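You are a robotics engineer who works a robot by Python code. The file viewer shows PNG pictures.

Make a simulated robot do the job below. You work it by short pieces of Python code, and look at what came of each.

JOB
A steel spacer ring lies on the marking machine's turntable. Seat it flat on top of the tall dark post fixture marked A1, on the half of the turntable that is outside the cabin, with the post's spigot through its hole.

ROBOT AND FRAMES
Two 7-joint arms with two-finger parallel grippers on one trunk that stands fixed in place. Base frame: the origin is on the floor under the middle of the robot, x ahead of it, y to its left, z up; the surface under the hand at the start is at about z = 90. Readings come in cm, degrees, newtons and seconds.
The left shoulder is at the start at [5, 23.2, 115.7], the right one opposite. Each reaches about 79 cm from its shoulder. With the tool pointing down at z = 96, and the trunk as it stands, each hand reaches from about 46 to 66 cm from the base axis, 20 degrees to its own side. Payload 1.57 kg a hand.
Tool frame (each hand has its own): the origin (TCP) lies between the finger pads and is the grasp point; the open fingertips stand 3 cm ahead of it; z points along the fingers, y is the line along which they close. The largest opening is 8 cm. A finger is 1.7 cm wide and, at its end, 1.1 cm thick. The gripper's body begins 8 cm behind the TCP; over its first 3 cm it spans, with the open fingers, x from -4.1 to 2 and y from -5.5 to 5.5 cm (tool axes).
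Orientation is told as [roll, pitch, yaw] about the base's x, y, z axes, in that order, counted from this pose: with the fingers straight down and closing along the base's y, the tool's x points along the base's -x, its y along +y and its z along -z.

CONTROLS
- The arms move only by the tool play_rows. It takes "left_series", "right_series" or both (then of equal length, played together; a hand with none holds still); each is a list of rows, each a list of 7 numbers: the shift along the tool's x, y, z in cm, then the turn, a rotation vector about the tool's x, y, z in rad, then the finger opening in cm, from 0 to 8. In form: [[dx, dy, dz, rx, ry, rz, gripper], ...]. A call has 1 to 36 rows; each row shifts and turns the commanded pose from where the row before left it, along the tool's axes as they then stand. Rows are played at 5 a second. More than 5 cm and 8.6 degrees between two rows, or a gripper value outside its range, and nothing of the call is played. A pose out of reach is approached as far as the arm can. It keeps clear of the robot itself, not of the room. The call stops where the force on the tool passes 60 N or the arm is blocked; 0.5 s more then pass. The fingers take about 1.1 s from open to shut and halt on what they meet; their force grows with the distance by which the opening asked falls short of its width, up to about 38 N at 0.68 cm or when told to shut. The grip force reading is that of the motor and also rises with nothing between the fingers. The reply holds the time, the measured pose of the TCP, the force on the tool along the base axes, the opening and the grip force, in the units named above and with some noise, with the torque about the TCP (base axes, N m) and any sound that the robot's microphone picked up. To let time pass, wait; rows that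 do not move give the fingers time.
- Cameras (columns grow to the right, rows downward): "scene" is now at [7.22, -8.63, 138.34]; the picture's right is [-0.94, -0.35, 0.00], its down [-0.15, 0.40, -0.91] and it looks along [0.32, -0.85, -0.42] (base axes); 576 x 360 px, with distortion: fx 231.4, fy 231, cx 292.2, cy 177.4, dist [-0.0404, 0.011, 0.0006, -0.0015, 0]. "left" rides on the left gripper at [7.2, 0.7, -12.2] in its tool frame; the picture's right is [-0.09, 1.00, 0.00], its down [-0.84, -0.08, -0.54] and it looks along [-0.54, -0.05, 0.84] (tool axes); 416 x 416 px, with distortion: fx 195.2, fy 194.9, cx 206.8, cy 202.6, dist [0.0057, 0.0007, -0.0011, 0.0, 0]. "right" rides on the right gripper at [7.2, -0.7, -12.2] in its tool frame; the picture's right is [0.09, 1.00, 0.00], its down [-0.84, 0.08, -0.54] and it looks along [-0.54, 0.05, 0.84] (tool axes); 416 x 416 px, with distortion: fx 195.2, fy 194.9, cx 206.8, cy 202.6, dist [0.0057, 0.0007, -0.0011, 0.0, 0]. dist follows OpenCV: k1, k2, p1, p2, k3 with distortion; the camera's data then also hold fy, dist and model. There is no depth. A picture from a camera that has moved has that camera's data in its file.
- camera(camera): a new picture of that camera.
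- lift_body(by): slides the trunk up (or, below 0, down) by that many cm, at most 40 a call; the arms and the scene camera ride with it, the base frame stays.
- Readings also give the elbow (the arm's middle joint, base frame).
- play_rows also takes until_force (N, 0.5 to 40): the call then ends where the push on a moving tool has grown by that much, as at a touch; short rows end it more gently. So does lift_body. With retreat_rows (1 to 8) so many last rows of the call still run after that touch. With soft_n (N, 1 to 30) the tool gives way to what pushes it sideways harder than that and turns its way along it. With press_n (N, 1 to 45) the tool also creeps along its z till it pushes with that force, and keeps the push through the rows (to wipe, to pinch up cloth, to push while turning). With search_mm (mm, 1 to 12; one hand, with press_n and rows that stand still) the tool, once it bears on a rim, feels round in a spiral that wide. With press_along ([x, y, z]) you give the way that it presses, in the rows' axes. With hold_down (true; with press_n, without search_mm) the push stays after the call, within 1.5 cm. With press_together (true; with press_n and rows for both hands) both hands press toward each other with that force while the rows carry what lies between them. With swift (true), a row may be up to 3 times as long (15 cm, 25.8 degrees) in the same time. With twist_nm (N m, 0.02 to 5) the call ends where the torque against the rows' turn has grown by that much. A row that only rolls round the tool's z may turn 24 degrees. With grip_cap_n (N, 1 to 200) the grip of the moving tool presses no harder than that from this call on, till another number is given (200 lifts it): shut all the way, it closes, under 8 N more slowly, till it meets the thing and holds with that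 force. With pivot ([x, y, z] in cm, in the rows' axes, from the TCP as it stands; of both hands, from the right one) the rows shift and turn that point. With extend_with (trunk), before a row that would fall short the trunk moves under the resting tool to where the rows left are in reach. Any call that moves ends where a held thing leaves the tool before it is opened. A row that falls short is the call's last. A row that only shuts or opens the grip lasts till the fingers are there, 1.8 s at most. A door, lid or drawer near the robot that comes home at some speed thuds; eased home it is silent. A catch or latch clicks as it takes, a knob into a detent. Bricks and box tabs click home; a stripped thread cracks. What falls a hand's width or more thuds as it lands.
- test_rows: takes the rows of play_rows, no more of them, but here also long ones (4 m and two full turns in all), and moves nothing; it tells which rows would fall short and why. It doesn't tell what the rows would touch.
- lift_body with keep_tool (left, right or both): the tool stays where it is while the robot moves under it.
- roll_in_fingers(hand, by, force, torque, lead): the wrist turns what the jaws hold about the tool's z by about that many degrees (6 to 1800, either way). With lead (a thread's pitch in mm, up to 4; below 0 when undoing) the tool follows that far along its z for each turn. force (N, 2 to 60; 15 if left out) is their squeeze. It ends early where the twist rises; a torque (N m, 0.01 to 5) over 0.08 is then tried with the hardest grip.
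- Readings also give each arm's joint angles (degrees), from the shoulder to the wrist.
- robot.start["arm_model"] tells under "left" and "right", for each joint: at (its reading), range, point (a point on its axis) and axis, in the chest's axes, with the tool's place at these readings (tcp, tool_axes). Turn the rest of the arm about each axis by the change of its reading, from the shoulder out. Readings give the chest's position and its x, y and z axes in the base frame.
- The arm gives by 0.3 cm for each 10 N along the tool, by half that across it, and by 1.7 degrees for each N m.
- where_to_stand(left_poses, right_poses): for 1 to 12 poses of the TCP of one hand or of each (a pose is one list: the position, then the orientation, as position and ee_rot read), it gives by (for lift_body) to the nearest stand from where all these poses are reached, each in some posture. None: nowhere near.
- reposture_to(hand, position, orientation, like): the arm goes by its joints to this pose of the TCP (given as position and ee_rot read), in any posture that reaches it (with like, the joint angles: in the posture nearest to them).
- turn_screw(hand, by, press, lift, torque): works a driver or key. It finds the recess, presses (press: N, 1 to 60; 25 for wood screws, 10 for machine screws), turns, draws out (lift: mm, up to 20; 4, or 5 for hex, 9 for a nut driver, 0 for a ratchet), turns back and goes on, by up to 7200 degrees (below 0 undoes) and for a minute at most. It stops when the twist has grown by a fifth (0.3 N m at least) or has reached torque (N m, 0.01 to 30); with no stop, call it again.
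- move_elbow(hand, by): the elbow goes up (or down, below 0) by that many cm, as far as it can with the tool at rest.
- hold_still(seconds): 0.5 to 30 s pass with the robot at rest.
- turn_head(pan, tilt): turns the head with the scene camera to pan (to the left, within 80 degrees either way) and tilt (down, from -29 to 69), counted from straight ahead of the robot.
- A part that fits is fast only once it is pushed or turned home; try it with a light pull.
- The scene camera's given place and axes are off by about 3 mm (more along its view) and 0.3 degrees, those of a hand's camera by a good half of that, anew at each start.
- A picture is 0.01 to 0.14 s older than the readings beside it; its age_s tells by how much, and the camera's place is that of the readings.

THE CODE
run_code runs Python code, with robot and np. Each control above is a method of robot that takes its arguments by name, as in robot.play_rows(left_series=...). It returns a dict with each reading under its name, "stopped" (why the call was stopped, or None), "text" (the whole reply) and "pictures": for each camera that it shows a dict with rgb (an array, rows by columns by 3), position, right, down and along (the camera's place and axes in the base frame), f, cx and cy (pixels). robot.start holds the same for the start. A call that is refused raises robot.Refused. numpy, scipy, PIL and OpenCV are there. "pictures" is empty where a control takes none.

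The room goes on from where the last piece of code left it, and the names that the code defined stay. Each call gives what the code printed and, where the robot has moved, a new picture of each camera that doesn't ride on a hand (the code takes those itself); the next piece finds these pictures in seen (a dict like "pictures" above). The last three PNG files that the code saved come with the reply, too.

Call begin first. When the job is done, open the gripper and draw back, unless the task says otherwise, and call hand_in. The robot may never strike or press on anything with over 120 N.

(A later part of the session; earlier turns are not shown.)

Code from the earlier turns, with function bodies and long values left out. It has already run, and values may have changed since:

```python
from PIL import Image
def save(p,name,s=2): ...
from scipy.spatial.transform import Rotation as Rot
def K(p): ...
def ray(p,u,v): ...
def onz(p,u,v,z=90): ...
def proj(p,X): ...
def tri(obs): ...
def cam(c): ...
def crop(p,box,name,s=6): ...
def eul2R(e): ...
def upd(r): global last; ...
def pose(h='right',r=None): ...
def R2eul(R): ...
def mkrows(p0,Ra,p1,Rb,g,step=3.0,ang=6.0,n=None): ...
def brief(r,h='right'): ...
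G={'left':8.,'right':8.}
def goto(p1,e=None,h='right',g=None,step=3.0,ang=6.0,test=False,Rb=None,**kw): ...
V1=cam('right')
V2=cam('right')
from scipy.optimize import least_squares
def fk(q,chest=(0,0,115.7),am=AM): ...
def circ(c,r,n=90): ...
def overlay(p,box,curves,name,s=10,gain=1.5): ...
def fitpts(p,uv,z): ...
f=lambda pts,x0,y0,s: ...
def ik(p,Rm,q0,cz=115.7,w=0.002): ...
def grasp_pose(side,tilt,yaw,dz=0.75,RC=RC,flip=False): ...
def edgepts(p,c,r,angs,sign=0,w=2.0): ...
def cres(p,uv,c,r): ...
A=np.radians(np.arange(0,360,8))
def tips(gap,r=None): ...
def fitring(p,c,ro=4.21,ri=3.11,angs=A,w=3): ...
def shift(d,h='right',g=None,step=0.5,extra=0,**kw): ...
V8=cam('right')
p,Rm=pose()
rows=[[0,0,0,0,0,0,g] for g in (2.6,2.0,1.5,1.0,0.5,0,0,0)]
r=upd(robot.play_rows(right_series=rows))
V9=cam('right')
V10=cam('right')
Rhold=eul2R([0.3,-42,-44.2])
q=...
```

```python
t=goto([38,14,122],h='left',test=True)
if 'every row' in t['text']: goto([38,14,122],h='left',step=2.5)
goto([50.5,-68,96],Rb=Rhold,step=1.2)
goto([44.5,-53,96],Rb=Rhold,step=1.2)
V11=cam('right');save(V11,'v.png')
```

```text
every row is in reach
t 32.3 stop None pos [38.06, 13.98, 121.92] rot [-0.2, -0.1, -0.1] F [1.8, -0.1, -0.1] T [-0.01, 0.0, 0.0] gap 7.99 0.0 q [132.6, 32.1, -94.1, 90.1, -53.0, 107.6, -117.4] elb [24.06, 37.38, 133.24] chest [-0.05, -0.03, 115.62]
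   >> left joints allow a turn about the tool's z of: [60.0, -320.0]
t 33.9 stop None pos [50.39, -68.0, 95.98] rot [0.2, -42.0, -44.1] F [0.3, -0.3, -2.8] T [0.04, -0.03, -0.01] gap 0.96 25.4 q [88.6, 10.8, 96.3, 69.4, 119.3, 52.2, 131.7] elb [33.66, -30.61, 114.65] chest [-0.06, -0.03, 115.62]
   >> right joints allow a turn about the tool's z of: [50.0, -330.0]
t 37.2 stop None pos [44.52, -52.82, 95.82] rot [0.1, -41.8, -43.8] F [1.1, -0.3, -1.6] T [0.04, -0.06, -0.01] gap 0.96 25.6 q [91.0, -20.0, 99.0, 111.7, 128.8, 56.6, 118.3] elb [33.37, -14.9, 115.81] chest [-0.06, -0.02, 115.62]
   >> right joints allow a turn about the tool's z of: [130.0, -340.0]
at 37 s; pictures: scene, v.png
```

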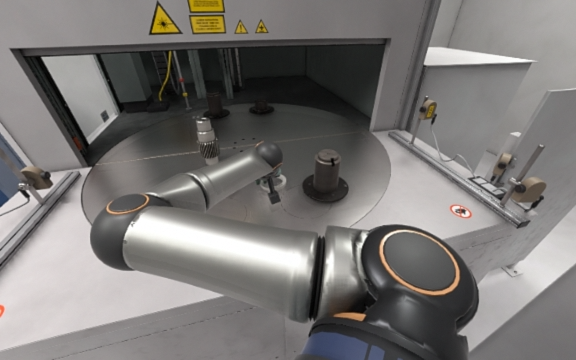

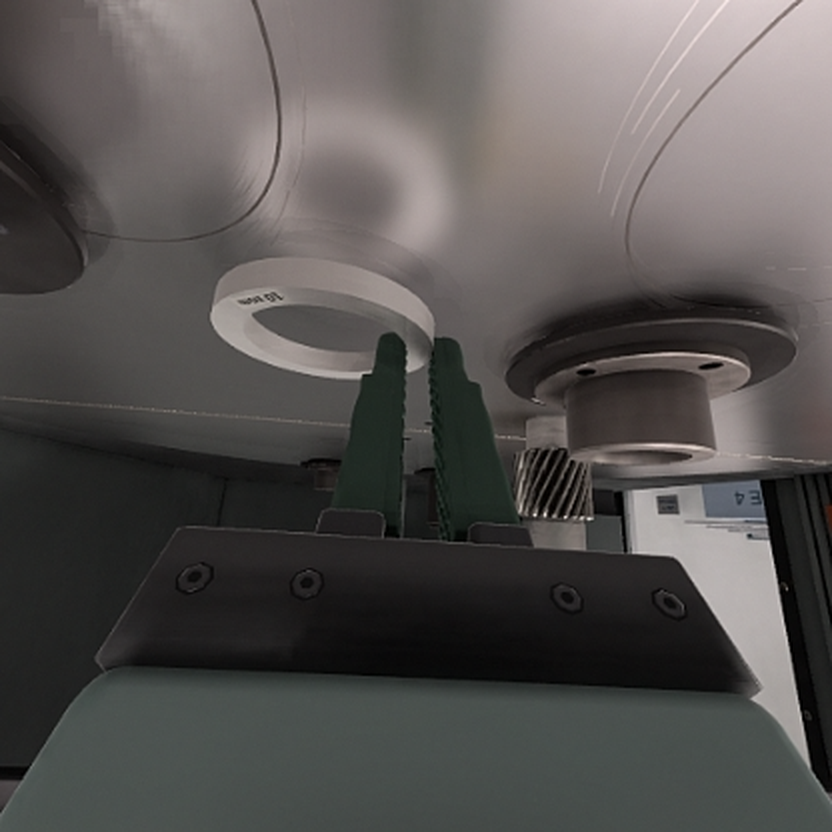

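```python
shift([0,0,-2.2],step=0.4,until_force=5)
r=shift([0,0,-1.2],step=0.08,until_force=3.5)
if r['stopped']:
    r=upd(robot.play_rows(right_series=[[0,0,0,0,0,0,g] for g in (1.2,1.8,2.5,3.2,3.2)]));G['right']=3.2;brief(r)
    shift([0,0,5],step=0.8)
V12=cam('right');save(V12,'v.png')
```

```text
t 38.7 stop None pos [44.71, -53.05, 93.82] rot [0.2, -41.9, -44.0] F [0.9, 0.0, -2.4] T [0.05, -0.01, 0.02] gap 0.96 25.6 q [88.4, -19.7, 100.6, 110.7, 132.4, 55.4, 117.4] elb [33.35, -15.14, 114.52] chest [-0.05, -0.02, 115.62]
   >> right joints allow a turn about the tool's z of: [130.0, -340.0]
t 42.2 stop stopped in row 15 (right hand): the force on the tool changed by as much as was asked; the commanded pose now lies on the row's line, as far along as the tool got pos [44.62, -53.03, 92.92] rot [-0.1, -42.6, -44.4] F [-0.7, 0.0, 0.7] T [-0.03, -0.06, -0.01] gap 0.96 25.8 q [87.1, -19.9, 101.2, 110.6, 134.5, 54.2, 117.2] elb [33.06, -15.07, 113.67] chest [-0.08, -0.0, 115.62]
   >> right joints allow a turn about the tool's z of: [130.0, -340.0]
   >> stopped in row 15 (right hand): the force on the tool changed by as much as was asked; the commanded pose now lies on the row's line, as far along as the tool got
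t 43.9 stop None pos [44.62, -53.04, 92.94] rot [0.2, -42.2, -44.6] F [-0.6, 1.1, -0.3] T [0.02, 0.02, -0.01] gap 3.25 0.1 q [87.3, -19.8, 101.2, 110.5, 134.2, 54.4, 117.4] elb [33.34, -14.84, 113.88] chest [-0.07, -0.0, 115.62]
   >> right joints allow a turn about the tool's z of: [130.0, -340.0]
t 45.6 stop None pos [44.63, -52.84, 97.91] rot [0.1, -42.2, -44.5] F [-1.0, -0.6, 0.4] T [0.0, 0.0, 0.05] gap 3.25 0.0 q [93.2, -20.5, 97.5, 112.2, 125.6, 57.0, 119.9] elb [32.99, -14.67, 116.8] chest [-0.08, 0.01, 115.62]
   >> right joints allow a turn about the tool's z of: [140.0, -340.0]
at 46 s; pictures: scene, v.png
```

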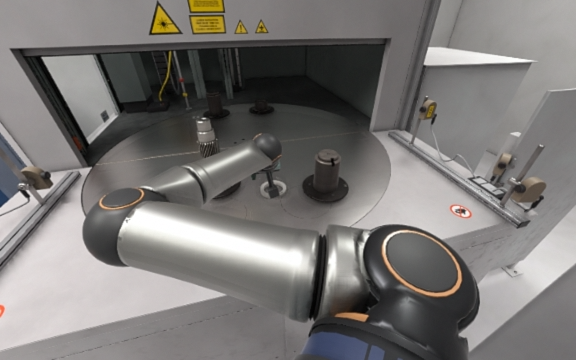

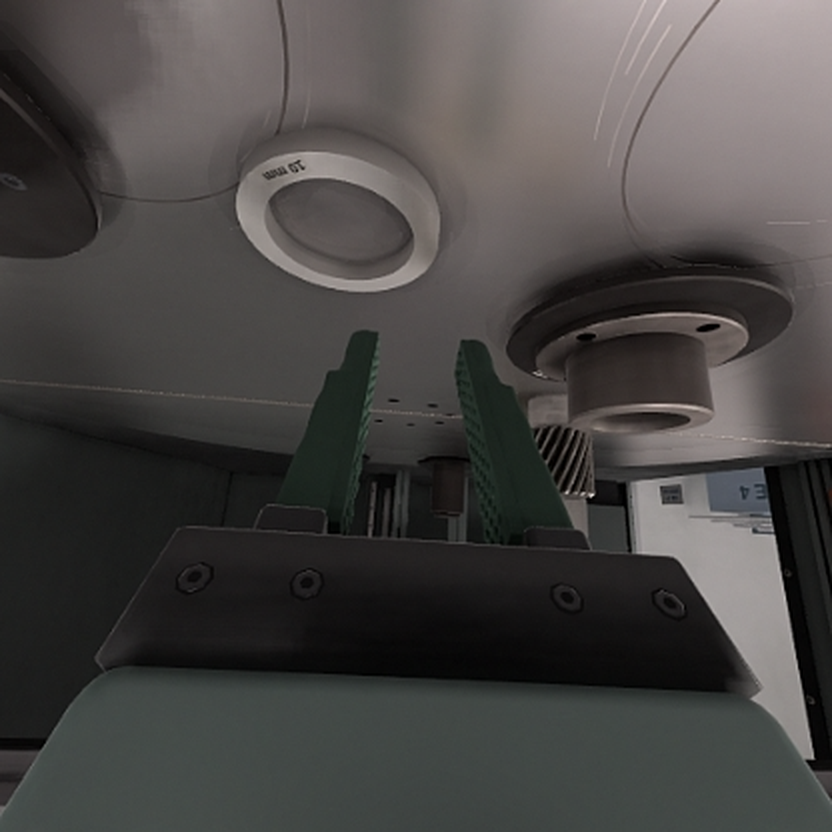

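```python
c,rr,e=fitring(V12,[43.1,-56.7,91.0],4.23,3.15,w=5);print(c,rr,e)
RC2=c.copy();PC=np.array([28.71,-65.24,103.])
for yaw in [-45,-20,0,20,45]:
    Rm=eul2R([0,0,yaw]);q=np.array(last['right_joint angles'])
    for P in [RC2+3.68*Rm[:,1]+[0,0,8],RC2+3.68*Rm[:,1]+[0,0,2.5],RC2+3.68*Rm[:,1]+[0,0,18],PC+3.68*Rm[:,1]+[0,0,3]]:
        q,e=ik(P,Rm,q);print(yaw,P,q.round(0),round(e,2),fk(q)[2][3])
    goto(RC2+3.68*Rm[:,1]+[0,0,8],Rb=Rm,test=True)
```

```text
[ 43.1  -56.16  91.  ] [4.17 3.12] 0.006678062162813969
-45 [ 45.7  -53.55  99.  ] [ 93.   5.  86.  65.  89.  95. 155.] 0.0 [ 34.14 -27.54 117.5 ]
-45 [ 45.7  -53.55  93.5 ] [ 88.   4.  89.  66.  92.  90. 155.] 0.0 [ 34.2  -27.4  114.66]
-45 [ 45.7  -53.55 109.  ] [103.   7.  80.  57.  83. 104. 158.] 0.0 [ 33.08 -28.96 122.76]
-45 [ 31.31 -62.64 106.  ] [102.  19.  79.  74.  80. 100. 130.] 0.0 [ 31.54 -34.52 121.93]
every row is in reach
-20 [ 44.35 -52.7   99.  ] [ 94.   2.  87.  72.  87.  94. 127.] 0.0 [ 34.31 -26.04 117.82]
-20 [ 44.35 -52.7   93.5 ] [ 89.   1.  91.  72.  91.  89. 126.] 0.0 [ 34.38 -25.93 115.  ]
-20 [ 44.35 -52.7  109.  ] [104.   4.  80.  64.  81. 104. 129.] 0.0 [ 33.31 -27.29 123.  ]
-20 [ 29.97 -61.78 106.  ] [104.  17.  80.  79.  78.  98. 102.] 0.0 [ 31.77 -33.62 122.49]
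every row is in reach
0 [ 43.1  -52.48  99.  ] [ 95.   0.  88.  76.  86.  93. 104.] 0.0 [ 34.34 -25.34 118.16]
0 [ 43.1  -52.48  93.5 ] [ 89.   0.  92.  76.  90.  88. 104.] 0.0 [ 34.44 -25.26 115.35]
0 [ 43.1  -52.48 109.  ] [104.   3.  81.  69.  79. 103. 106.] 0.0 [ 33.34 -26.47 123.29]
0 [ 28.71 -61.56 106.  ] [105.  16.  80.  82.  77.  97.  80.] 0.0 [ 31.71 -33.43 123.01]
every row is in reach
20 [ 41.84 -52.7   99.  ] [95. -0. 88. 79. 85. 93. 81.] 0.0 [ 34.32 -25.17 118.54]
20 [ 41.84 -52.7   93.5 ] [90. -0. 93. 79. 89. 87. 81.] 0.0 [ 34.46 -25.12 115.73]
20 [ 41.84 -52.7  109.  ] [105.   2.  81.  72.  78. 102.  84.] 0.0 [ 33.28 -26.19 123.62]
20 [ 27.45 -61.78 106.  ] [106.  17.  81.  83.  75.  96.  58.] 0.0 [ 31.46 -33.71 123.52]
every row is in reach
45 [ 40.49 -53.55  99.  ] [96.  1. 89. 80. 84. 92. 54.] 0.0 [ 34.23 -25.69 118.99]
45 [ 40.49 -53.55  93.5 ] [91.  1. 94. 81. 88. 87. 53.] 0.0 [ 34.41 -25.69 116.18]
45 [ 40.49 -53.55 109.  ] [106.   3.  82.  73.  77. 101.  56.] 0.0 [ 33.12 -26.6  124.01]
45 [ 26.11 -62.64 106.  ] [107.  19.  81.  83.  74.  95.  31.] 0.0 [ 30.92 -34.63 124.02]
every row is in reach
at 46 s; pictures: scene
```

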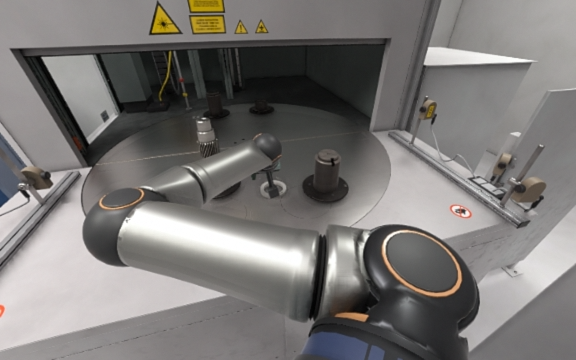

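```python
YAW=-30;Rv=eul2R([0,0,YAW])
goto(RC2+3.66*Rv[:,1]+[0,0,9],Rb=Rv,step=1.5,ang=3.5)
V13=cam('right');save(V13,'v.png')
c,rr,e=fitring(V13,RC2,4.2,3.13,w=4);print(c,rr,e)
overlay(V13,(110,100,270,230),[circ(c,rr[0]),circ(c,rr[1]),tips(3.25)],'c1.png',s=7,gain=1)
```

```text
t 48.6 stop None pos [44.98, -53.19, 100.03] rot [0.0, 0.2, -30.1] F [1.4, 0.1, 0.2] T [-0.05, 0.02, 0.03] gap 3.25 0.1 q [99.5, 3.2, 92.6, 68.1, 80.0, 90.8, 138.9] elb [34.08, -26.66, 120.31] chest [-0.07, -0.0, 115.62]
   >> right joints allow a turn about the tool's z of: [30.0, -320.0]
[ 42.94 -56.27  91.  ] [4.21 3.14] 0.0066034751329340224
at 49 s; pictures: scene, v.png, c1.png
```

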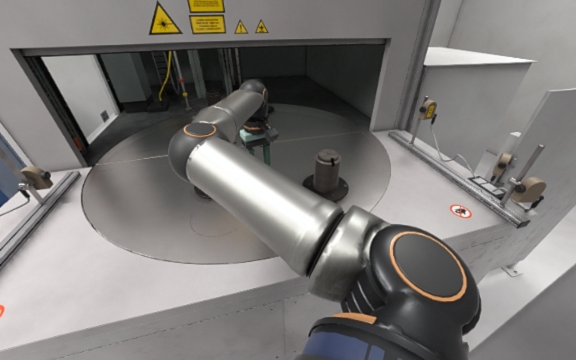

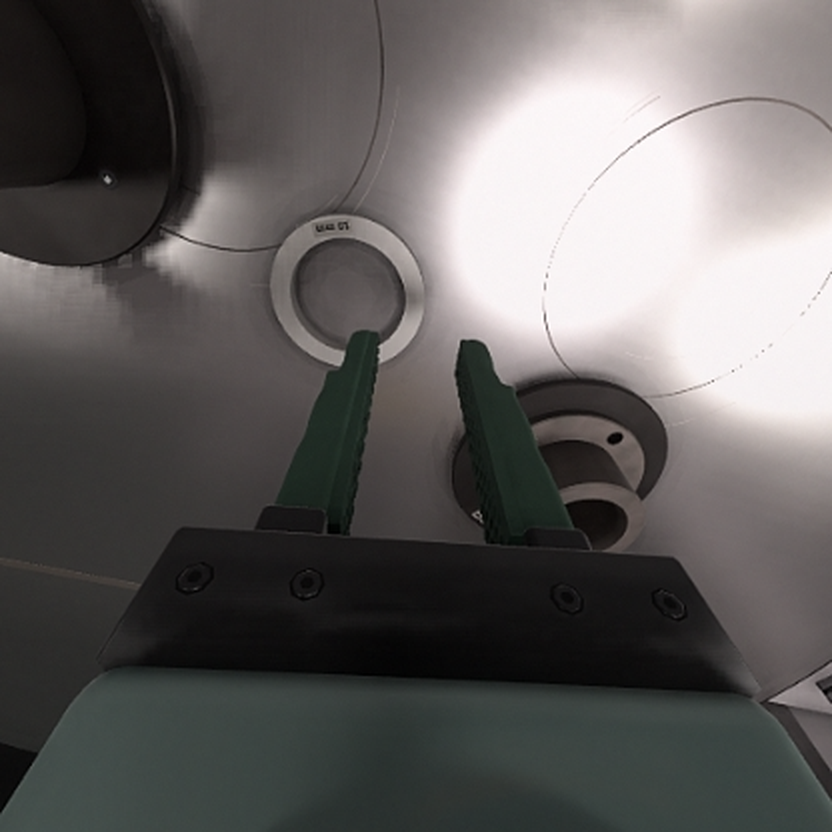

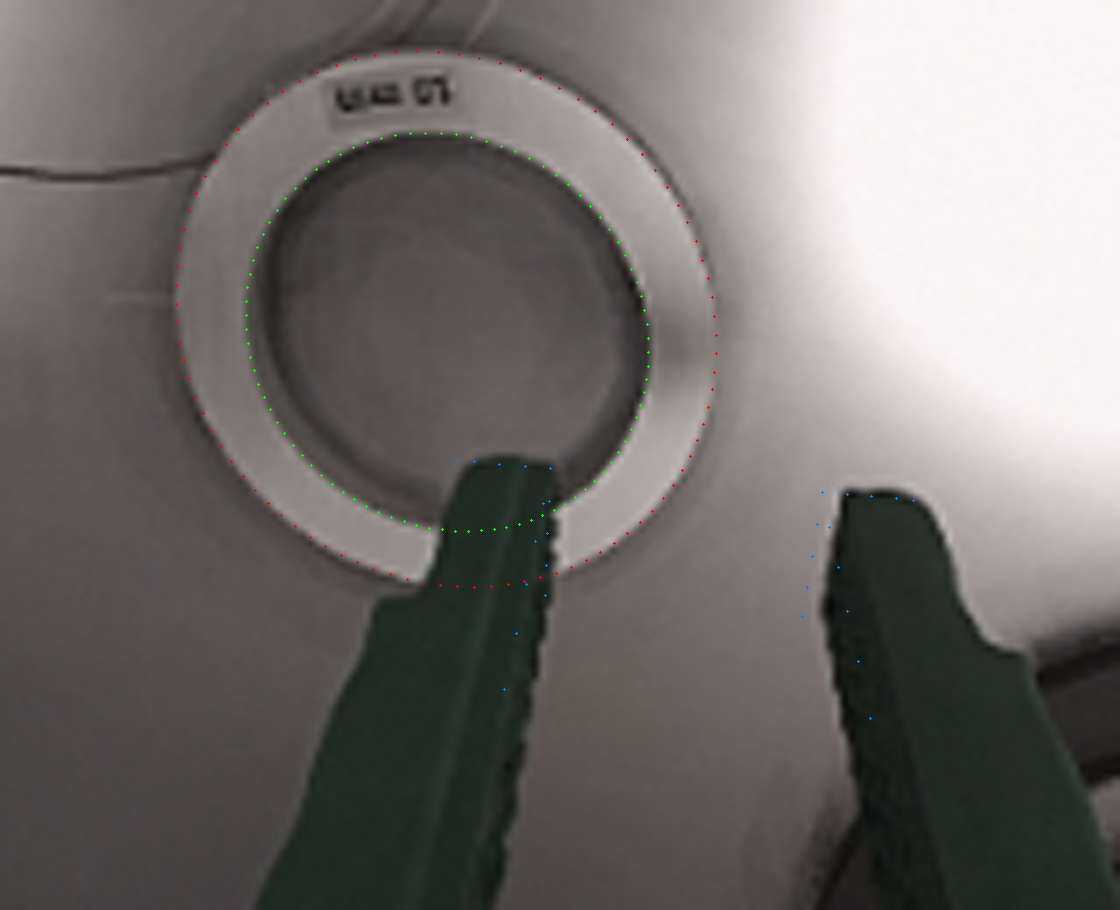

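```python
RC2=c.copy()
Pg=RC2+(3.67-0.14)*Rv[:,1];Pg[2]=95
goto(Pg,Rb=Rv,step=1,g=3.0,until_force=5);print(Pg)
V14=cam('right')
c,rr,e=fitring(V14,RC2,4.2,3.14,w=4);print(c,rr,e)
p,Rm=pose();print('ring in tool',Rm.T@(c-p))
if np.linalg.norm(c-RC2)<0.4:
    Pg=c+(3.67-0.14)*Rv[:,1];Pg[2]=93.6
    goto(Pg,Rb=Rv,step=0.4,until_force=4)
    r=shift([0,0,-1.0],step=0.07,until_force=3)
V15=cam('right');crop(V15,(110,100,270,230),'c1.png',6)
```

```text
t 51.0 stop None pos [44.69, -53.07, 94.9] rot [-0.1, 0.1, -29.7] F [0.5, -0.7, -0.1] T [-0.01, 0.04, -0.01] gap 3.02 0.1 q [94.6, 2.9, 95.9, 70.1, 83.5, 85.9, 137.3] elb [34.09, -26.51, 117.72] chest [-0.07, -0.0, 115.62]
   >> right joints allow a turn about the tool's z of: [30.0, -330.0]
[ 44.71 -53.21  95.  ]
[ 43.01 -56.22  91.  ] [4.2  3.14] 0.006041725680241861
ring in tool [-0.11 -3.56  3.91]
t 52.2 stop None pos [44.84, -53.2, 93.63] rot [-0.1, 0.1, -29.7] F [-1.3, -0.3, -0.5] T [0.01, 0.0, -0.01] gap 3.02 0.0 q [93.3, 3.2, 96.8, 69.5, 84.4, 84.8, 137.5] elb [34.17, -26.73, 117.4] chest [-0.07, -0.0, 115.62]
   >> right joints allow a turn about the tool's z of: [30.0, -310.0]
t 55.5 stop stopped in row 14 (right hand): the force on the tool changed by as much as was asked; the commanded pose now lies on the row's line, as far along as the tool got pos [44.7, -53.21, 92.94] rot [0.0, 0.2, -29.8] F [-0.4, 0.0, 1.4] T [0.02, -0.03, 0.02] gap 3.02 0.0 q [92.7, 3.3, 97.1, 69.4, 84.8, 84.2, 137.5] elb [34.37, -27.15, 116.81] chest [-0.07, -0.0, 115.61]
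   >> right joints allow a turn about the tool's z of: [30.0, -310.0]
   >> stopped in row 14 (right hand): the force on the tool changed by as much as was asked; the commanded pose now lies on the row's line, as far along as the tool got
at 55 s; pictures: scene, c1.png
```

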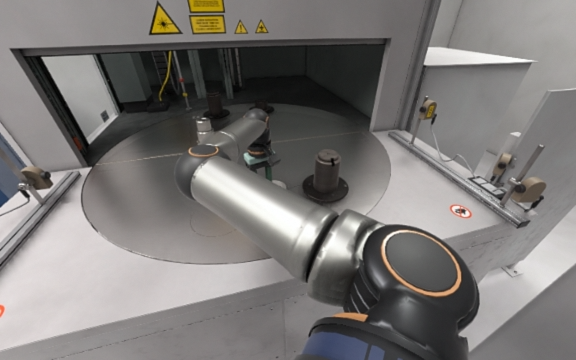

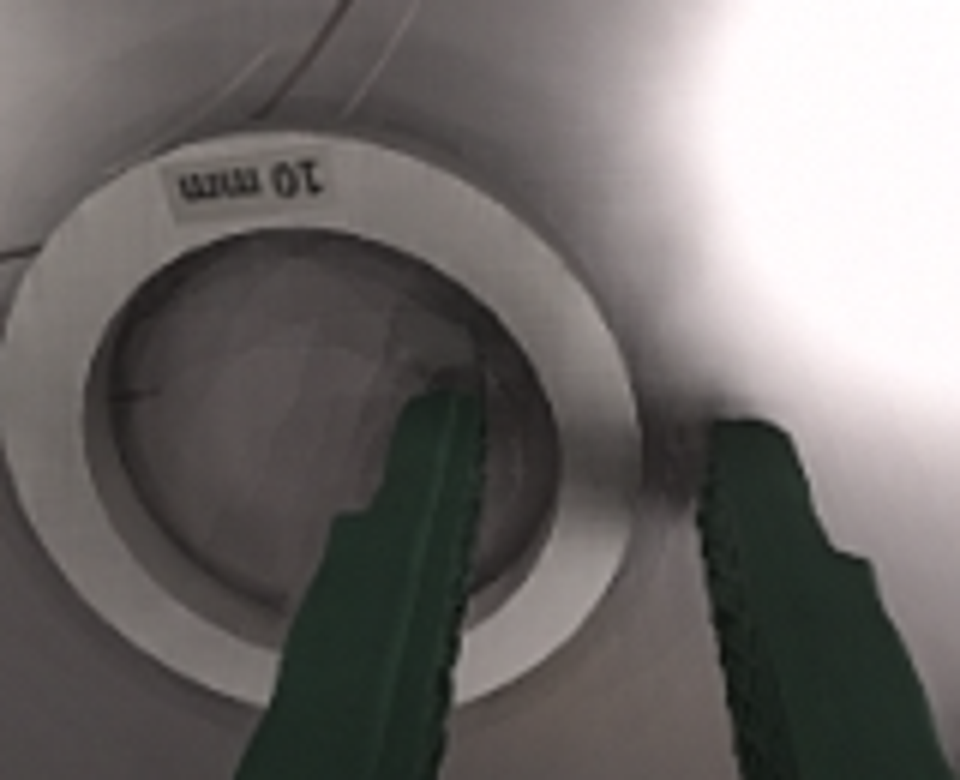

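```python
shift([0,0,0.5],step=0.25,extra=2)
print(pose()[0])
```

```text
t 56.3 stop None pos [44.72, -53.23, 93.56] rot [0.0, 0.2, -29.8] F [-0.2, 0.5, 0.7] T [-0.01, 0.03, 0.01] gap 3.02 0.1 q [93.1, 3.2, 96.8, 69.4, 84.5, 84.7, 137.6] elb [34.16, -26.8, 116.65] chest [-0.07, -0.0, 115.62]
   >> right joints allow a turn about the tool's z of: [30.0, -310.0]
[ 44.72 -53.23  93.56]
at 56 s; pictures: scene
```

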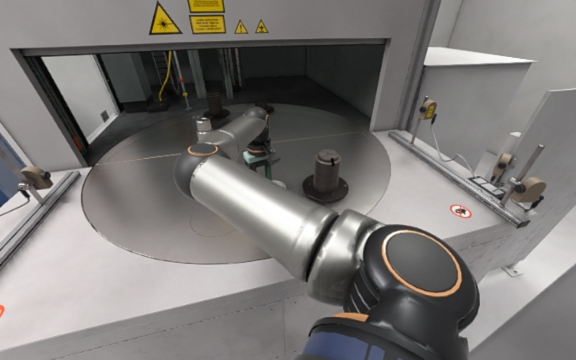

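```python
shift([0,0,-0.08],extra=1)
r=upd(robot.play_rows(right_series=[[0,0,0,0,0,0,g] for g in (2.4,1.9,1.5,1.1,0.6,0,0,0)]));G['right']=0;brief(r)
pG,RG=pose()
V16=cam('right')
c,rr,e=fitring(V16,RC2,4.2,3.14,w=4);print(c,rr,e,'in tool',RG.T@(c-pG))
shift([0,0,1.5],step=0.25,extra=6)
V17=cam('right')
a=np.hstack([V16['rgb'][110:230,100:250],V17['rgb'][110:230,100:250]])
Image.fromarray(a).resize((1500,600),Image.BICUBIC).save('c1.png')
```

```text
t 56.8 stop None pos [44.88, -53.19, 93.37] rot [0.0, 0.2, -29.8] F [0.5, 0.1, -0.8] T [0.03, -0.04, 0.02] gap 3.02 0.0 q [93.1, 3.2, 96.9, 69.4, 84.6, 84.6, 137.6] elb [34.33, -26.77, 117.16] chest [-0.07, -0.0, 115.62]
   >> right joints allow a turn about the tool's z of: [30.0, -310.0]
t 59.2 stop None pos [44.86, -53.2, 93.36] rot [0.0, 0.1, -29.8] F [-0.3, -1.0, 0.0] T [0.02, 0.0, -0.01] gap 1.0 35.6 q [93.0, 3.2, 96.9, 69.4, 84.6, 84.5, 137.7] elb [34.33, -26.77, 117.16] chest [-0.07, -0.0, 115.62]
   >> right joints allow a turn about the tool's z of: [30.0, -310.0]
[ 42.9  -56.22  91.  ] [4.2  3.15] 0.005730395737222782 in tool [ 0.19 -3.59  2.36]
t 61.7 stop None pos [44.81, -53.29, 94.86] rot [0.1, 0.1, -29.8] F [-0.8, 0.6, -2.1] T [0.07, -0.02, 0.03] gap 1.0 34.6 q [94.5, 3.2, 95.9, 69.4, 83.6, 86.0, 137.6] elb [34.24, -26.78, 117.79] chest [-0.06, -0.02, 115.62]
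   >> right joints allow a turn about the tool's z of: [30.0, -310.0]
at 62 s; pictures: scene, c1.png
```

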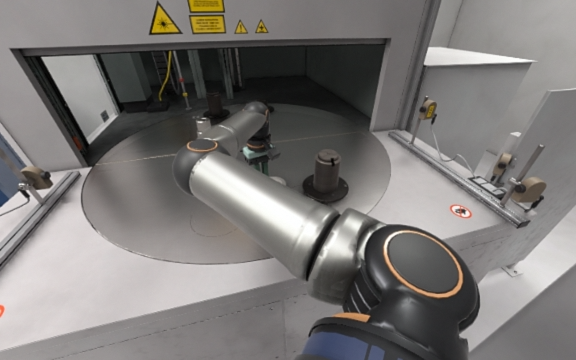

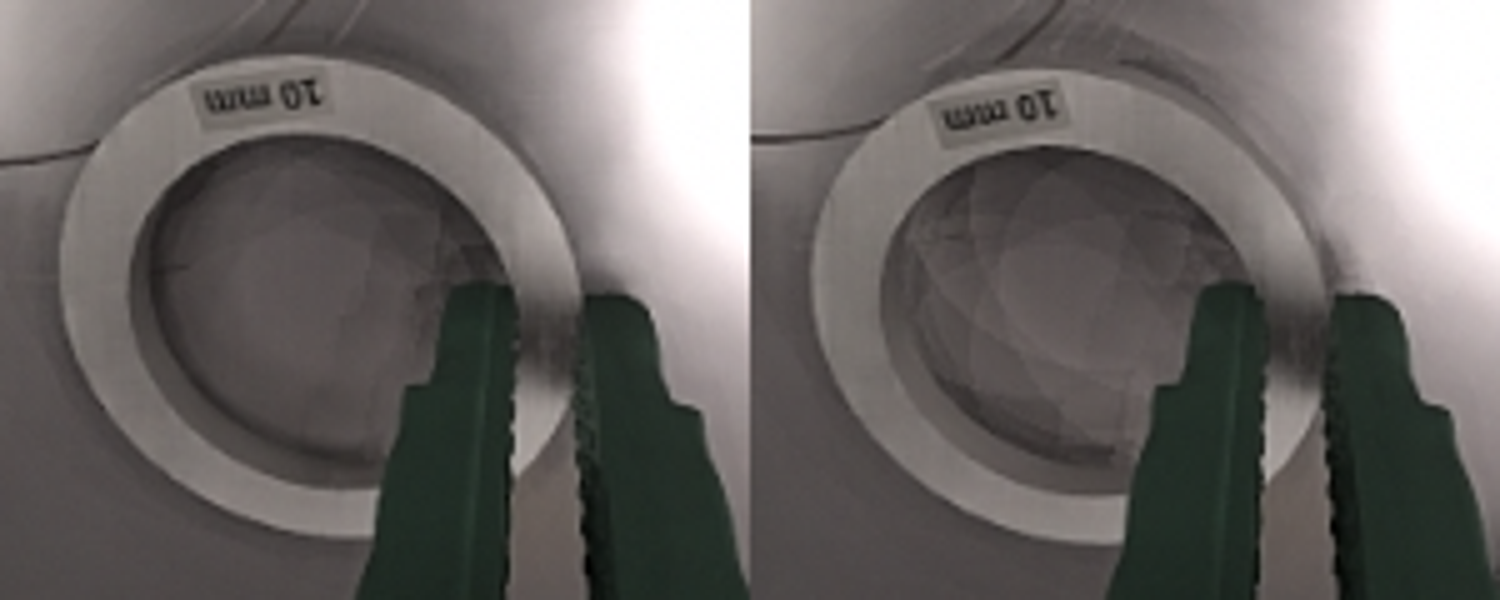

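```python
def toolcam(p,r=None):
    P,Rm=pose('right',r);q=dict(p)
    q['position']=Rm.T@(p['position']-P)
    for k in('right','down','along'):q[k]=Rm.T@p[k]
    return q
TC=dict(V17);TC.update(position=np.array([7.2,-0.7,-12.2]))
tc=toolcam(V17);print({k:tc[k] for k in('position','right','down','along')})
def rotcam(p,c,Rr):
    q=dict(p);q['position']=Rr.T@(p['position']-c)
    for k in('right','down','along'):q[k]=Rr.T@p[k]
    return q
def fit5(p,c0,rv0=(0,0),ro=4.2,ri=3.145,angs=A):
    x=np.r_[c0,rv0]
    for it in range(3):
        q=rotcam(p,x[:3],Rot.from_rotvec([x[3],x[4],0]).as_matrix())
        a=edgepts(q,[0,0,0],ro,angs,-1,3 if it==0 else 1.5);b=edgepts(q,[0,0,0],ri,angs,1,3 if it==0 else 1.5)
        def res(x):
            q=rotcam(p,x[:3],Rot.from_rotvec([x[3],x[4],0]).as_matrix())
            return np.r_[cres(q,a,[0,0,0],ro),cres(q,b,[0,0,0],ri)]
        s=least_squares(res,x,loss='cauchy',f_scale=0.015);x=s.x
    return x,np.median(np.abs(s.fun)),len(s.fun)
def inhand(rgb,x0=(0.1,-3.6,2.4,0,0)):
    q=dict(tc);q['rgb']=rgb
    x,e,n=fit5(q,x0[:3],x0[3:]);print('in hand',x[:3],'tilt deg',np.degrees(x[3:]),round(e,4),n);return x
inhand(V16['rgb']);inhand(V17['rgb'])
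upd(robot.hold_still(seconds=3));brief(last)
V18=cam('right');xh=inhand(V18['rgb'])
```

```text
{'position': array([  7.14,  -0.73, -12.1 ]), 'right': array([0.09, 1.  , 0.  ]), 'down': array([-0.84,  0.08, -0.54]), 'along': array([-0.54,  0.05,  0.84])}
in hand [ 0.06 -3.53  2.48] tilt deg [ 0.11 -0.15] 0.0048 78
in hand [-0.14 -3.57  2.55] tilt deg [-0.65 -0.13] 0.0062 77
t 64.7 stop None pos [44.82, -53.28, 94.87] rot [0.1, 0.1, -29.8] F [0.5, 0.4, -1.9] T [0.07, -0.05, 0.03] gap 1.0 34.8 q [94.5, 3.2, 95.9, 69.4, 83.6, 86.0, 137.6] elb [34.24, -26.78, 117.79] chest [-0.06, -0.02, 115.62]
in hand [-0.15 -3.57  2.55] tilt deg [-0.63 -0.18] 0.0073 78
at 65 s; pictures: scene
```

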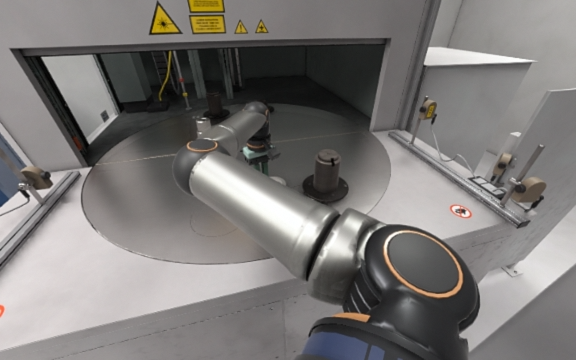

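```python
goto([44.8,-53.3,110],Rb=Rv,step=1.2)
V19=cam('right');xh=inhand(V19['rgb'])
Pt=PC-Rv@np.array([xh[0],xh[1],0]);Pt[2]=110
goto(Pt+[3,2,0],Rb=Rv,step=1.2)
V20=cam('right');r20=last
goto(Pt,Rb=Rv,step=1.0)
V21=cam('right');r21=last;xh=inhand(V21['rgb'])
save(V20,'v.png')
overlay(V21,(100,90,260,230),[circ(PC,2.9),circ(PC-[0,0,1],3.0),circ(PC-[0,0,1],3.8)],'c1.png',s=7,gain=1.2)
```

```text
t 67.8 stop None pos [44.77, -53.23, 109.81] rot [0.0, -0.3, -30.2] F [-1.1, 0.4, -2.2] T [0.03, -0.02, 0.0] gap 1.0 34.8 q [108.6, 5.3, 85.7, 61.1, 75.0, 100.7, 141.7] elb [32.35, -27.94, 125.29] chest [-0.06, -0.02, 115.62]
   >> right joints allow a turn about the tool's z of: [30.0, -340.0]
in hand [-0.17 -3.57  2.56] tilt deg [-0.69 -0.2 ] 0.0062 67
t 70.5 stop None pos [33.38, -60.08, 110.15] rot [-0.2, -0.1, -30.2] F [0.4, 0.5, -1.6] T [0.07, -0.03, -0.03] gap 1.0 34.9 q [111.5, 13.2, 81.6, 73.2, 70.8, 98.6, 120.7] elb [31.24, -31.89, 126.45] chest [-0.07, -0.02, 115.62]
   >> right joints allow a turn about the tool's z of: [50.0, -340.0]
t 71.6 stop None pos [30.33, -61.98, 110.07] rot [-0.1, -0.1, -29.7] F [-0.6, -0.1, -1.7] T [0.07, -0.06, 0.0] gap 1.0 34.7 q [112.5, 17.2, 80.8, 73.5, 70.0, 97.9, 115.9] elb [30.24, -34.07, 126.39] chest [-0.07, -0.02, 115.62]
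   >> right joints allow a turn about the tool's z of: [50.0, -330.0]
in hand [-0.17 -3.58  2.56] tilt deg [-0.76 -0.2 ] 0.0038 72
at 72 s; pictures: scene, v.png, c1.png
```

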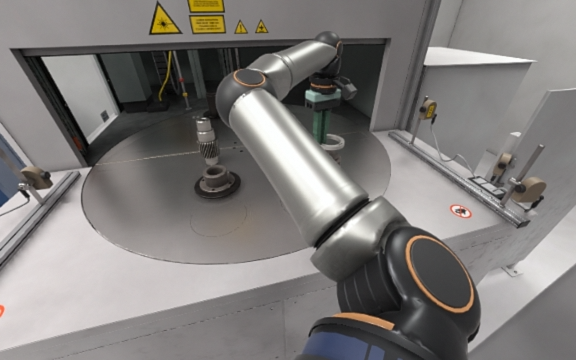

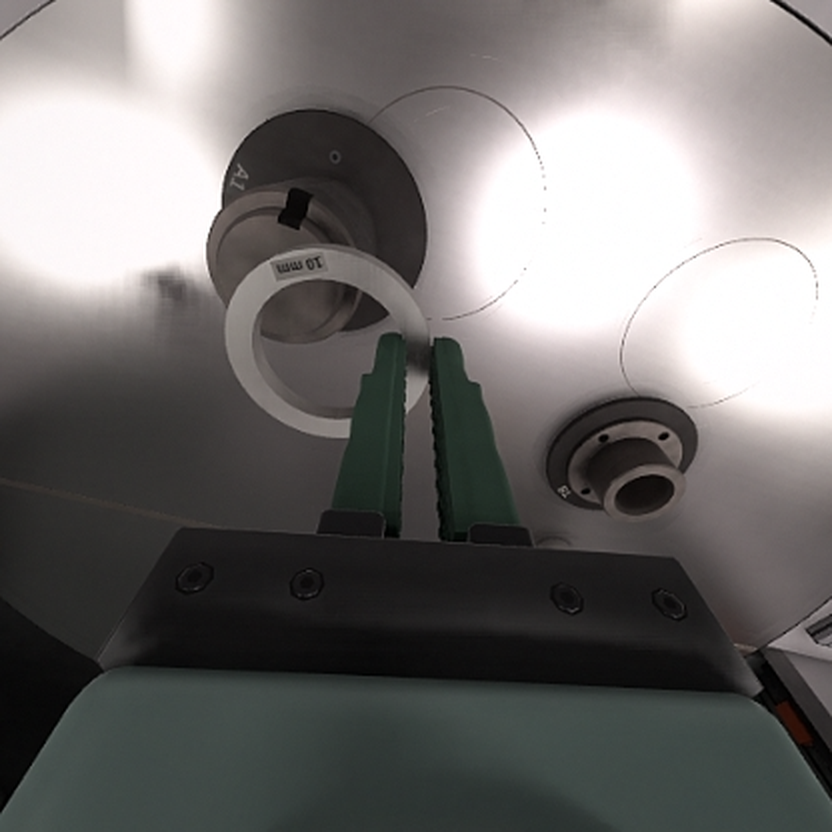

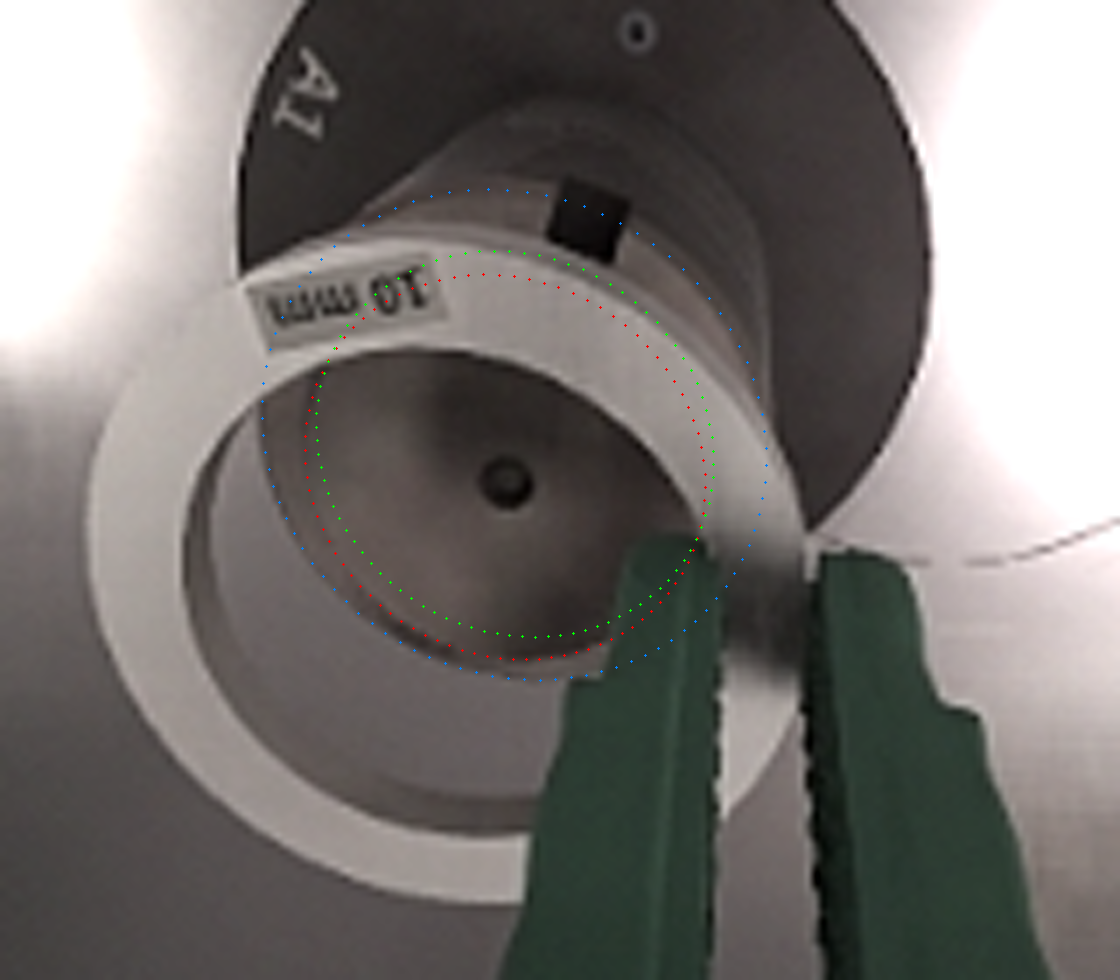

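```python
fw=np.array([np.cos(np.radians(YAW)),np.sin(np.radians(YAW)),0])
goto(Pt+8*fw-2.5*Rv[:,1]+[0,0,-1.5],Rb=Rv,step=1.0)
V22=cam('right');r22=last
def blob(p,u,v,w=5):
    g=p['rgb'].astype(float).mean(2)
    for it in range(3):
        yy,xx=np.mgrid[int(v)-w-1:int(v)+w+3,int(u)-w-1:int(u)+w+3];d=np.hypot(xx-u,yy-v)
        sub=g[yy,xx];bg=np.median(sub[(d>w-0.5)&(d<w+1)])
        wt=np.clip((bg-sub)/bg-0.12,0,0.25)*(d<w)
        u,v=(wt*xx).sum()/wt.sum(),(wt*yy).sum()/wt.sum()
    return u,v
u22=blob(V22,*proj(V22,PC)[0],6);u21=blob(V21,171.9,158.4,5);print(u22,u21)
print(tri([(V1,169.8,153.2),(V2,91.3,143.6),(V21,*u21),(V22,*u22)]))
print(tri([(V21,*u21),(V22,*u22)]))
uu=proj(V22,PC)[0].astype(int)
box=(max(0,uu[0]-70),max(0,uu[1]-65),uu[0]+70,uu[1]+60)
overlay(V22,box,[circ(PC,2.9),circ(PC-[0,0,1],3.0),circ(PC-[0,0,1],3.8)],'c1.png',s=8,gain=1.4)
```

```text
t 73.9 stop None pos [35.91, -68.23, 108.47] rot [0.1, 0.1, -30.3] F [0.0, 0.2, -2.5] T [0.05, 0.01, 0.02] gap 1.0 34.9 q [111.3, 35.5, 84.5, 35.8, 74.0, 99.9, 136.7] elb [26.05, -42.0, 124.09] chest [-0.06, -0.01, 115.62]
   >> right joints allow a turn about the tool's z of: [30.0, -310.0]
(np.float64(202.76625200044174), np.float64(66.23651049344521)) (np.float64(171.82929974083578), np.float64(157.99845275088))
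(array([ 28.69, -65.17, 103.06]), [array([0.09, 0.1 ]), array([-0.26, -0.24]), array([0.49, 0.2 ]), array([-0.72, -0.03])])
(array([ 28.68, -65.16, 103.1 ]), [array([0.48, 0.17]), array([-0.64, -0.34])])
at 74 s; pictures: scene, c1.png
```

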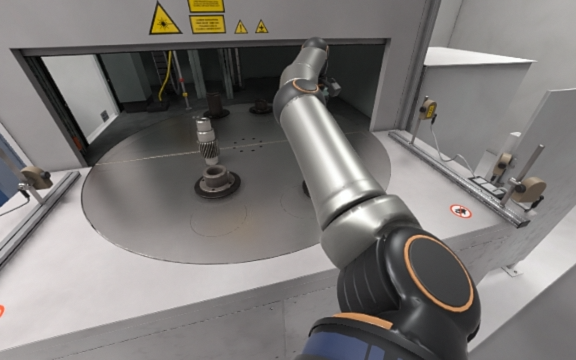

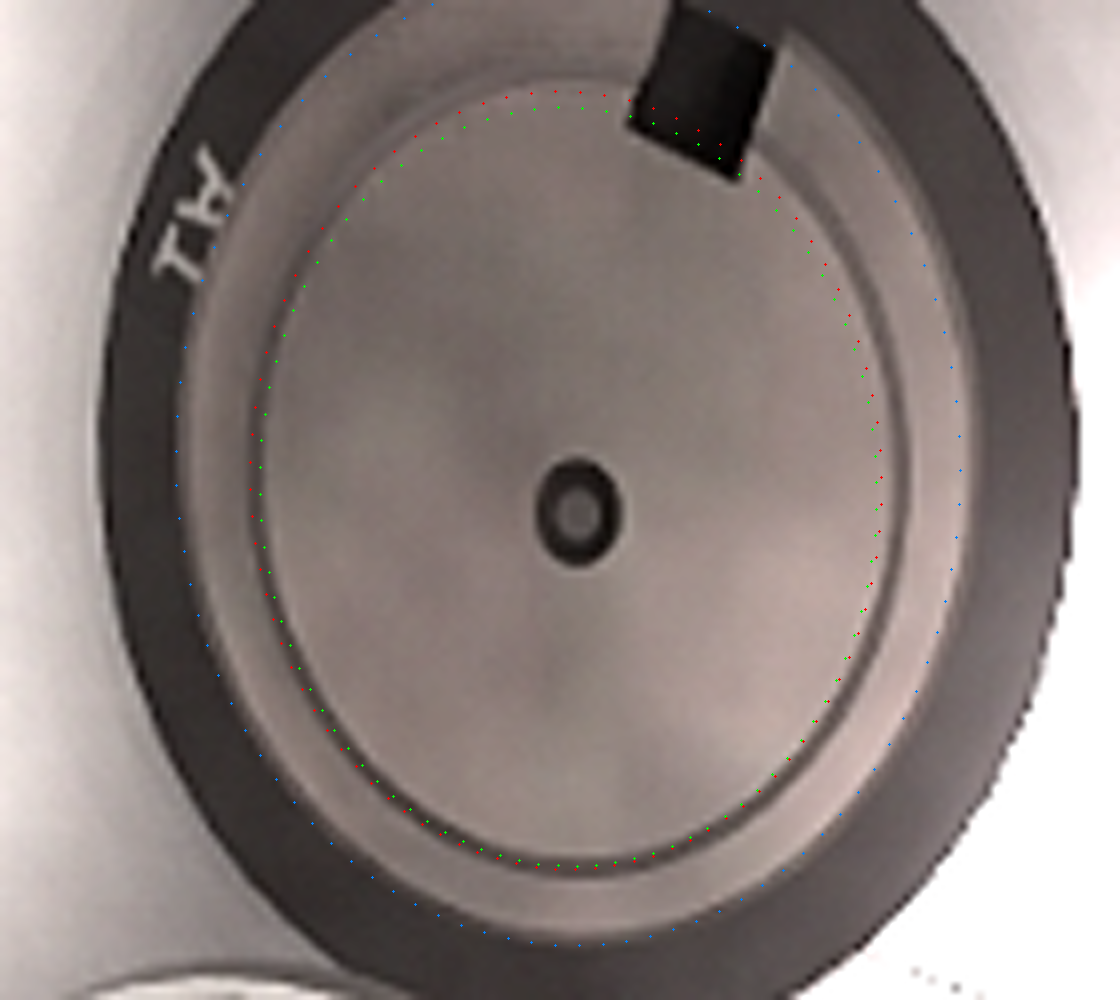

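```python
PC=np.array([28.68,-65.16,103.07])
tc['position']=np.array([7.2,-0.7,-12.2])
xh=inhand(V22['rgb'])
Pt=PC-Rv@np.array([xh[0],xh[1],0]);Pt[2]=108.5
goto(Pt,Rb=Rv,step=1.0)
Pt[2]=107.05
goto(Pt,Rb=Rv,step=0.4,until_force=3)
def rel():
    global xh,Vc
    r=upd(robot.hold_still(seconds=0.6))
    Vc=cam('right');xh=inhand(Vc['rgb'],xh)
    P,Rm=pose()
    u=blob(Vc,*proj(Vc,PC)[0],6)
    d=Rm@ray(tc,*u);o=P+Rm@tc['position'];X=o+d*(PC[2]-o[2])/d[2]
    n=Rot.from_rotvec([xh[3],xh[4],0]).apply([0,0,1])
    B=P+Rm@(xh[:3]+n*1.0)
    print('TCP',P,'F',r['right_force'],'T',r['right_wrist_torque'],'post',X,'ring bottom',B,'post-ring',X-B,'ring axis tilt',np.degrees((Rm@n)[:2]))
    return X-B
d=rel()
crop(Vc,(100,100,260,230),'c1.png',7)
```

```text
in hand [-0.12 -3.55  2.46] tilt deg [-0.65 -0.19] 0.0054 75
t 76.1 stop None pos [30.29, -62.01, 108.52] rot [0.2, 0.1, -29.8] F [-0.3, -0.1, -2.0] T [0.06, -0.01, 0.0] gap 1.0 34.5 q [111.6, 17.1, 82.9, 75.0, 70.2, 95.7, 115.4] elb [30.5, -34.05, 125.98] chest [-0.06, -0.02, 115.64]
   >> right joints allow a turn about the tool's z of: [60.0, -340.0]
t 77.2 stop None pos [30.4, -62.1, 107.05] rot [0.3, 0.1, -29.7] F [-0.5, 0.1, -1.6] T [0.04, -0.02, 0.02] gap 1.0 34.8 q [110.2, 17.0, 84.3, 76.1, 71.3, 94.3, 115.0] elb [30.43, -33.84, 125.34] chest [-0.06, -0.02, 115.64]
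   >> right joints allow a turn about the tool's z of: [60.0, -340.0]
in hand [-0.13 -3.55  2.46] tilt deg [-0.75 -0.25] 0.0057 74
TCP [ 30.4  -62.1  107.05] F [-0.4, 0.3, -2.1] T [0.04, -0.06, 0.01] post [ 28.63 -65.21 103.07] ring bottom [ 28.76 -65.22 103.57] post-ring [-0.12  0.01 -0.5 ] ring axis tilt [0.6  0.75]
at 78 s; pictures: scene, c1.png
```

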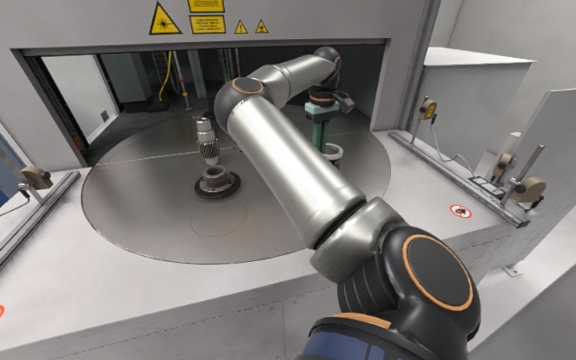

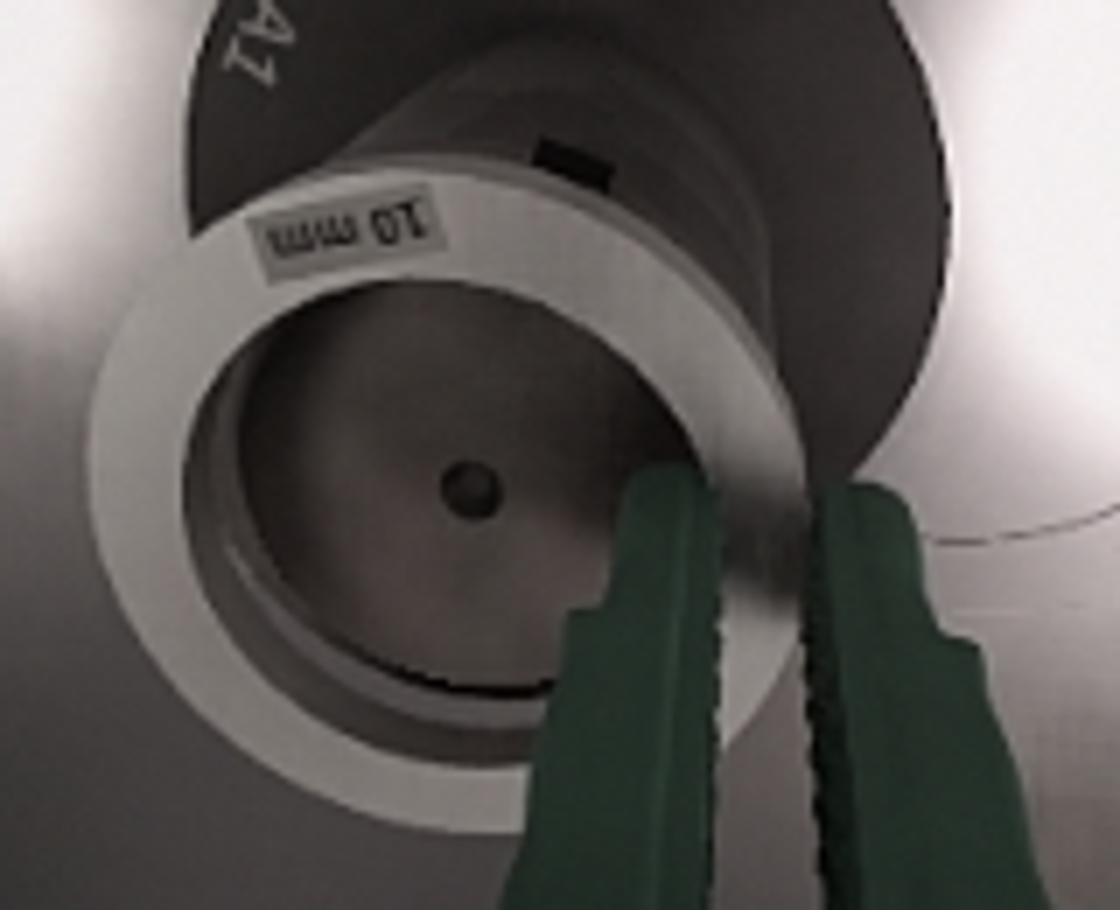

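```python
P,Rm=pose()
n=Rm@Rot.from_rotvec([xh[3],xh[4],0]).apply([0,0,1])
rv=Rm.T@np.cross(n,[0,0,-1])*0.8
dd=Rm.T@np.array([d[0],d[1],-0.15])
r=upd(robot.play_rows(right_series=[[*map(float,dd/2),*map(float,rv/2),0]]*2+[[0,0,0,0,0,0,0]]*2,pivot=[float(xh[0]),float(xh[1]),3.46]));brief(r)
d=rel()
```

```text
t 78.7 stop None pos [30.27, -62.16, 106.74] rot [-0.8, 0.2, -29.8] F [-0.5, 1.0, -1.5] T [0.08, -0.02, -0.05] gap 1.0 34.7 q [109.6, 16.4, 84.2, 77.1, 71.3, 93.5, 114.7] elb [31.14, -33.43, 125.18] chest [-0.06, -0.02, 115.64]
   >> right joints allow a turn about the tool's z of: [60.0, -340.0]
in hand [-0.13 -3.55  2.47] tilt deg [-0.79 -0.32] 0.006 74
TCP [ 30.29 -62.14 106.74] F [-0.7, -0.5, -1.3] T [0.1, -0.03, -0.01] post [ 28.66 -65.25 103.07] ring bottom [ 28.63 -65.32 103.32] post-ring [ 0.03  0.07 -0.25] ring axis tilt [ 0.32 -0.08]
at 79 s; pictures: scene
```

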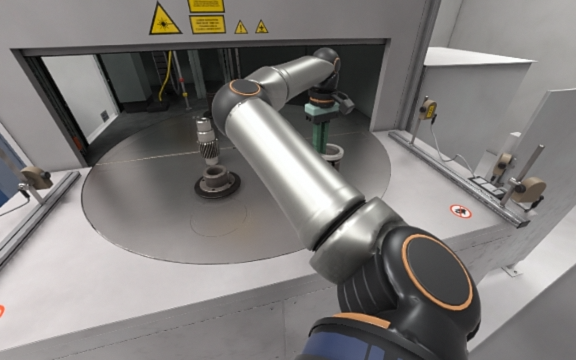

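```python
shift([0.02,0.05,-0.05],extra=1,until_force=3)
r=shift([0,0,-0.9],step=0.05,until_force=3.5)
d=rel()
crop(Vc,(100,100,260,230),'c1.png',7)
```

```text
t 79.9 stop None pos [30.35, -62.13, 106.68] rot [-0.7, 0.0, -29.8] F [-0.7, 1.0, -2.2] T [0.1, -0.03, 0.0] gap 1.0 35.3 q [109.5, 16.3, 84.3, 77.0, 71.4, 93.5, 114.8] elb [31.16, -33.48, 124.98] chest [-0.06, -0.02, 115.64]
   >> right joints allow a turn about the tool's z of: [60.0, -340.0]
t 83.5 stop stopped in row 15 (right hand): the force on the tool changed by as much as was asked; the commanded pose now lies on the row's line, as far along as the tool got pos [30.32, -62.06, 106.17] rot [-0.7, 0.0, -29.8] F [-0.3, -0.2, -1.2] T [0.08, -0.02, 0.03] gap 1.0 34.8 q [108.9, 16.3, 84.8, 77.4, 71.8, 93.0, 114.6] elb [30.97, -33.14, 124.87] chest [-0.06, -0.02, 115.64]
   >> right joints allow a turn about the tool's z of: [60.0, -340.0]
   >> stopped in row 15 (right hand): the force on the tool changed by as much as was asked; the commanded pose now lies on the row's line, as far along as the tool got
in hand [-0.13 -3.55  2.47] tilt deg [-0.76 -0.33] 0.0058 73
TCP [ 30.32 -62.07 106.18] F [0.3, 0.6, -1.9] T [0.06, -0.04, -0.01] post [ 28.63 -65.21 103.07] ring bottom [ 28.66 -65.24 102.76] post-ring [-0.03  0.04  0.31] ring axis tilt [ 0.32 -0.11]
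at 84 s; pictures: scene, c1.png
```

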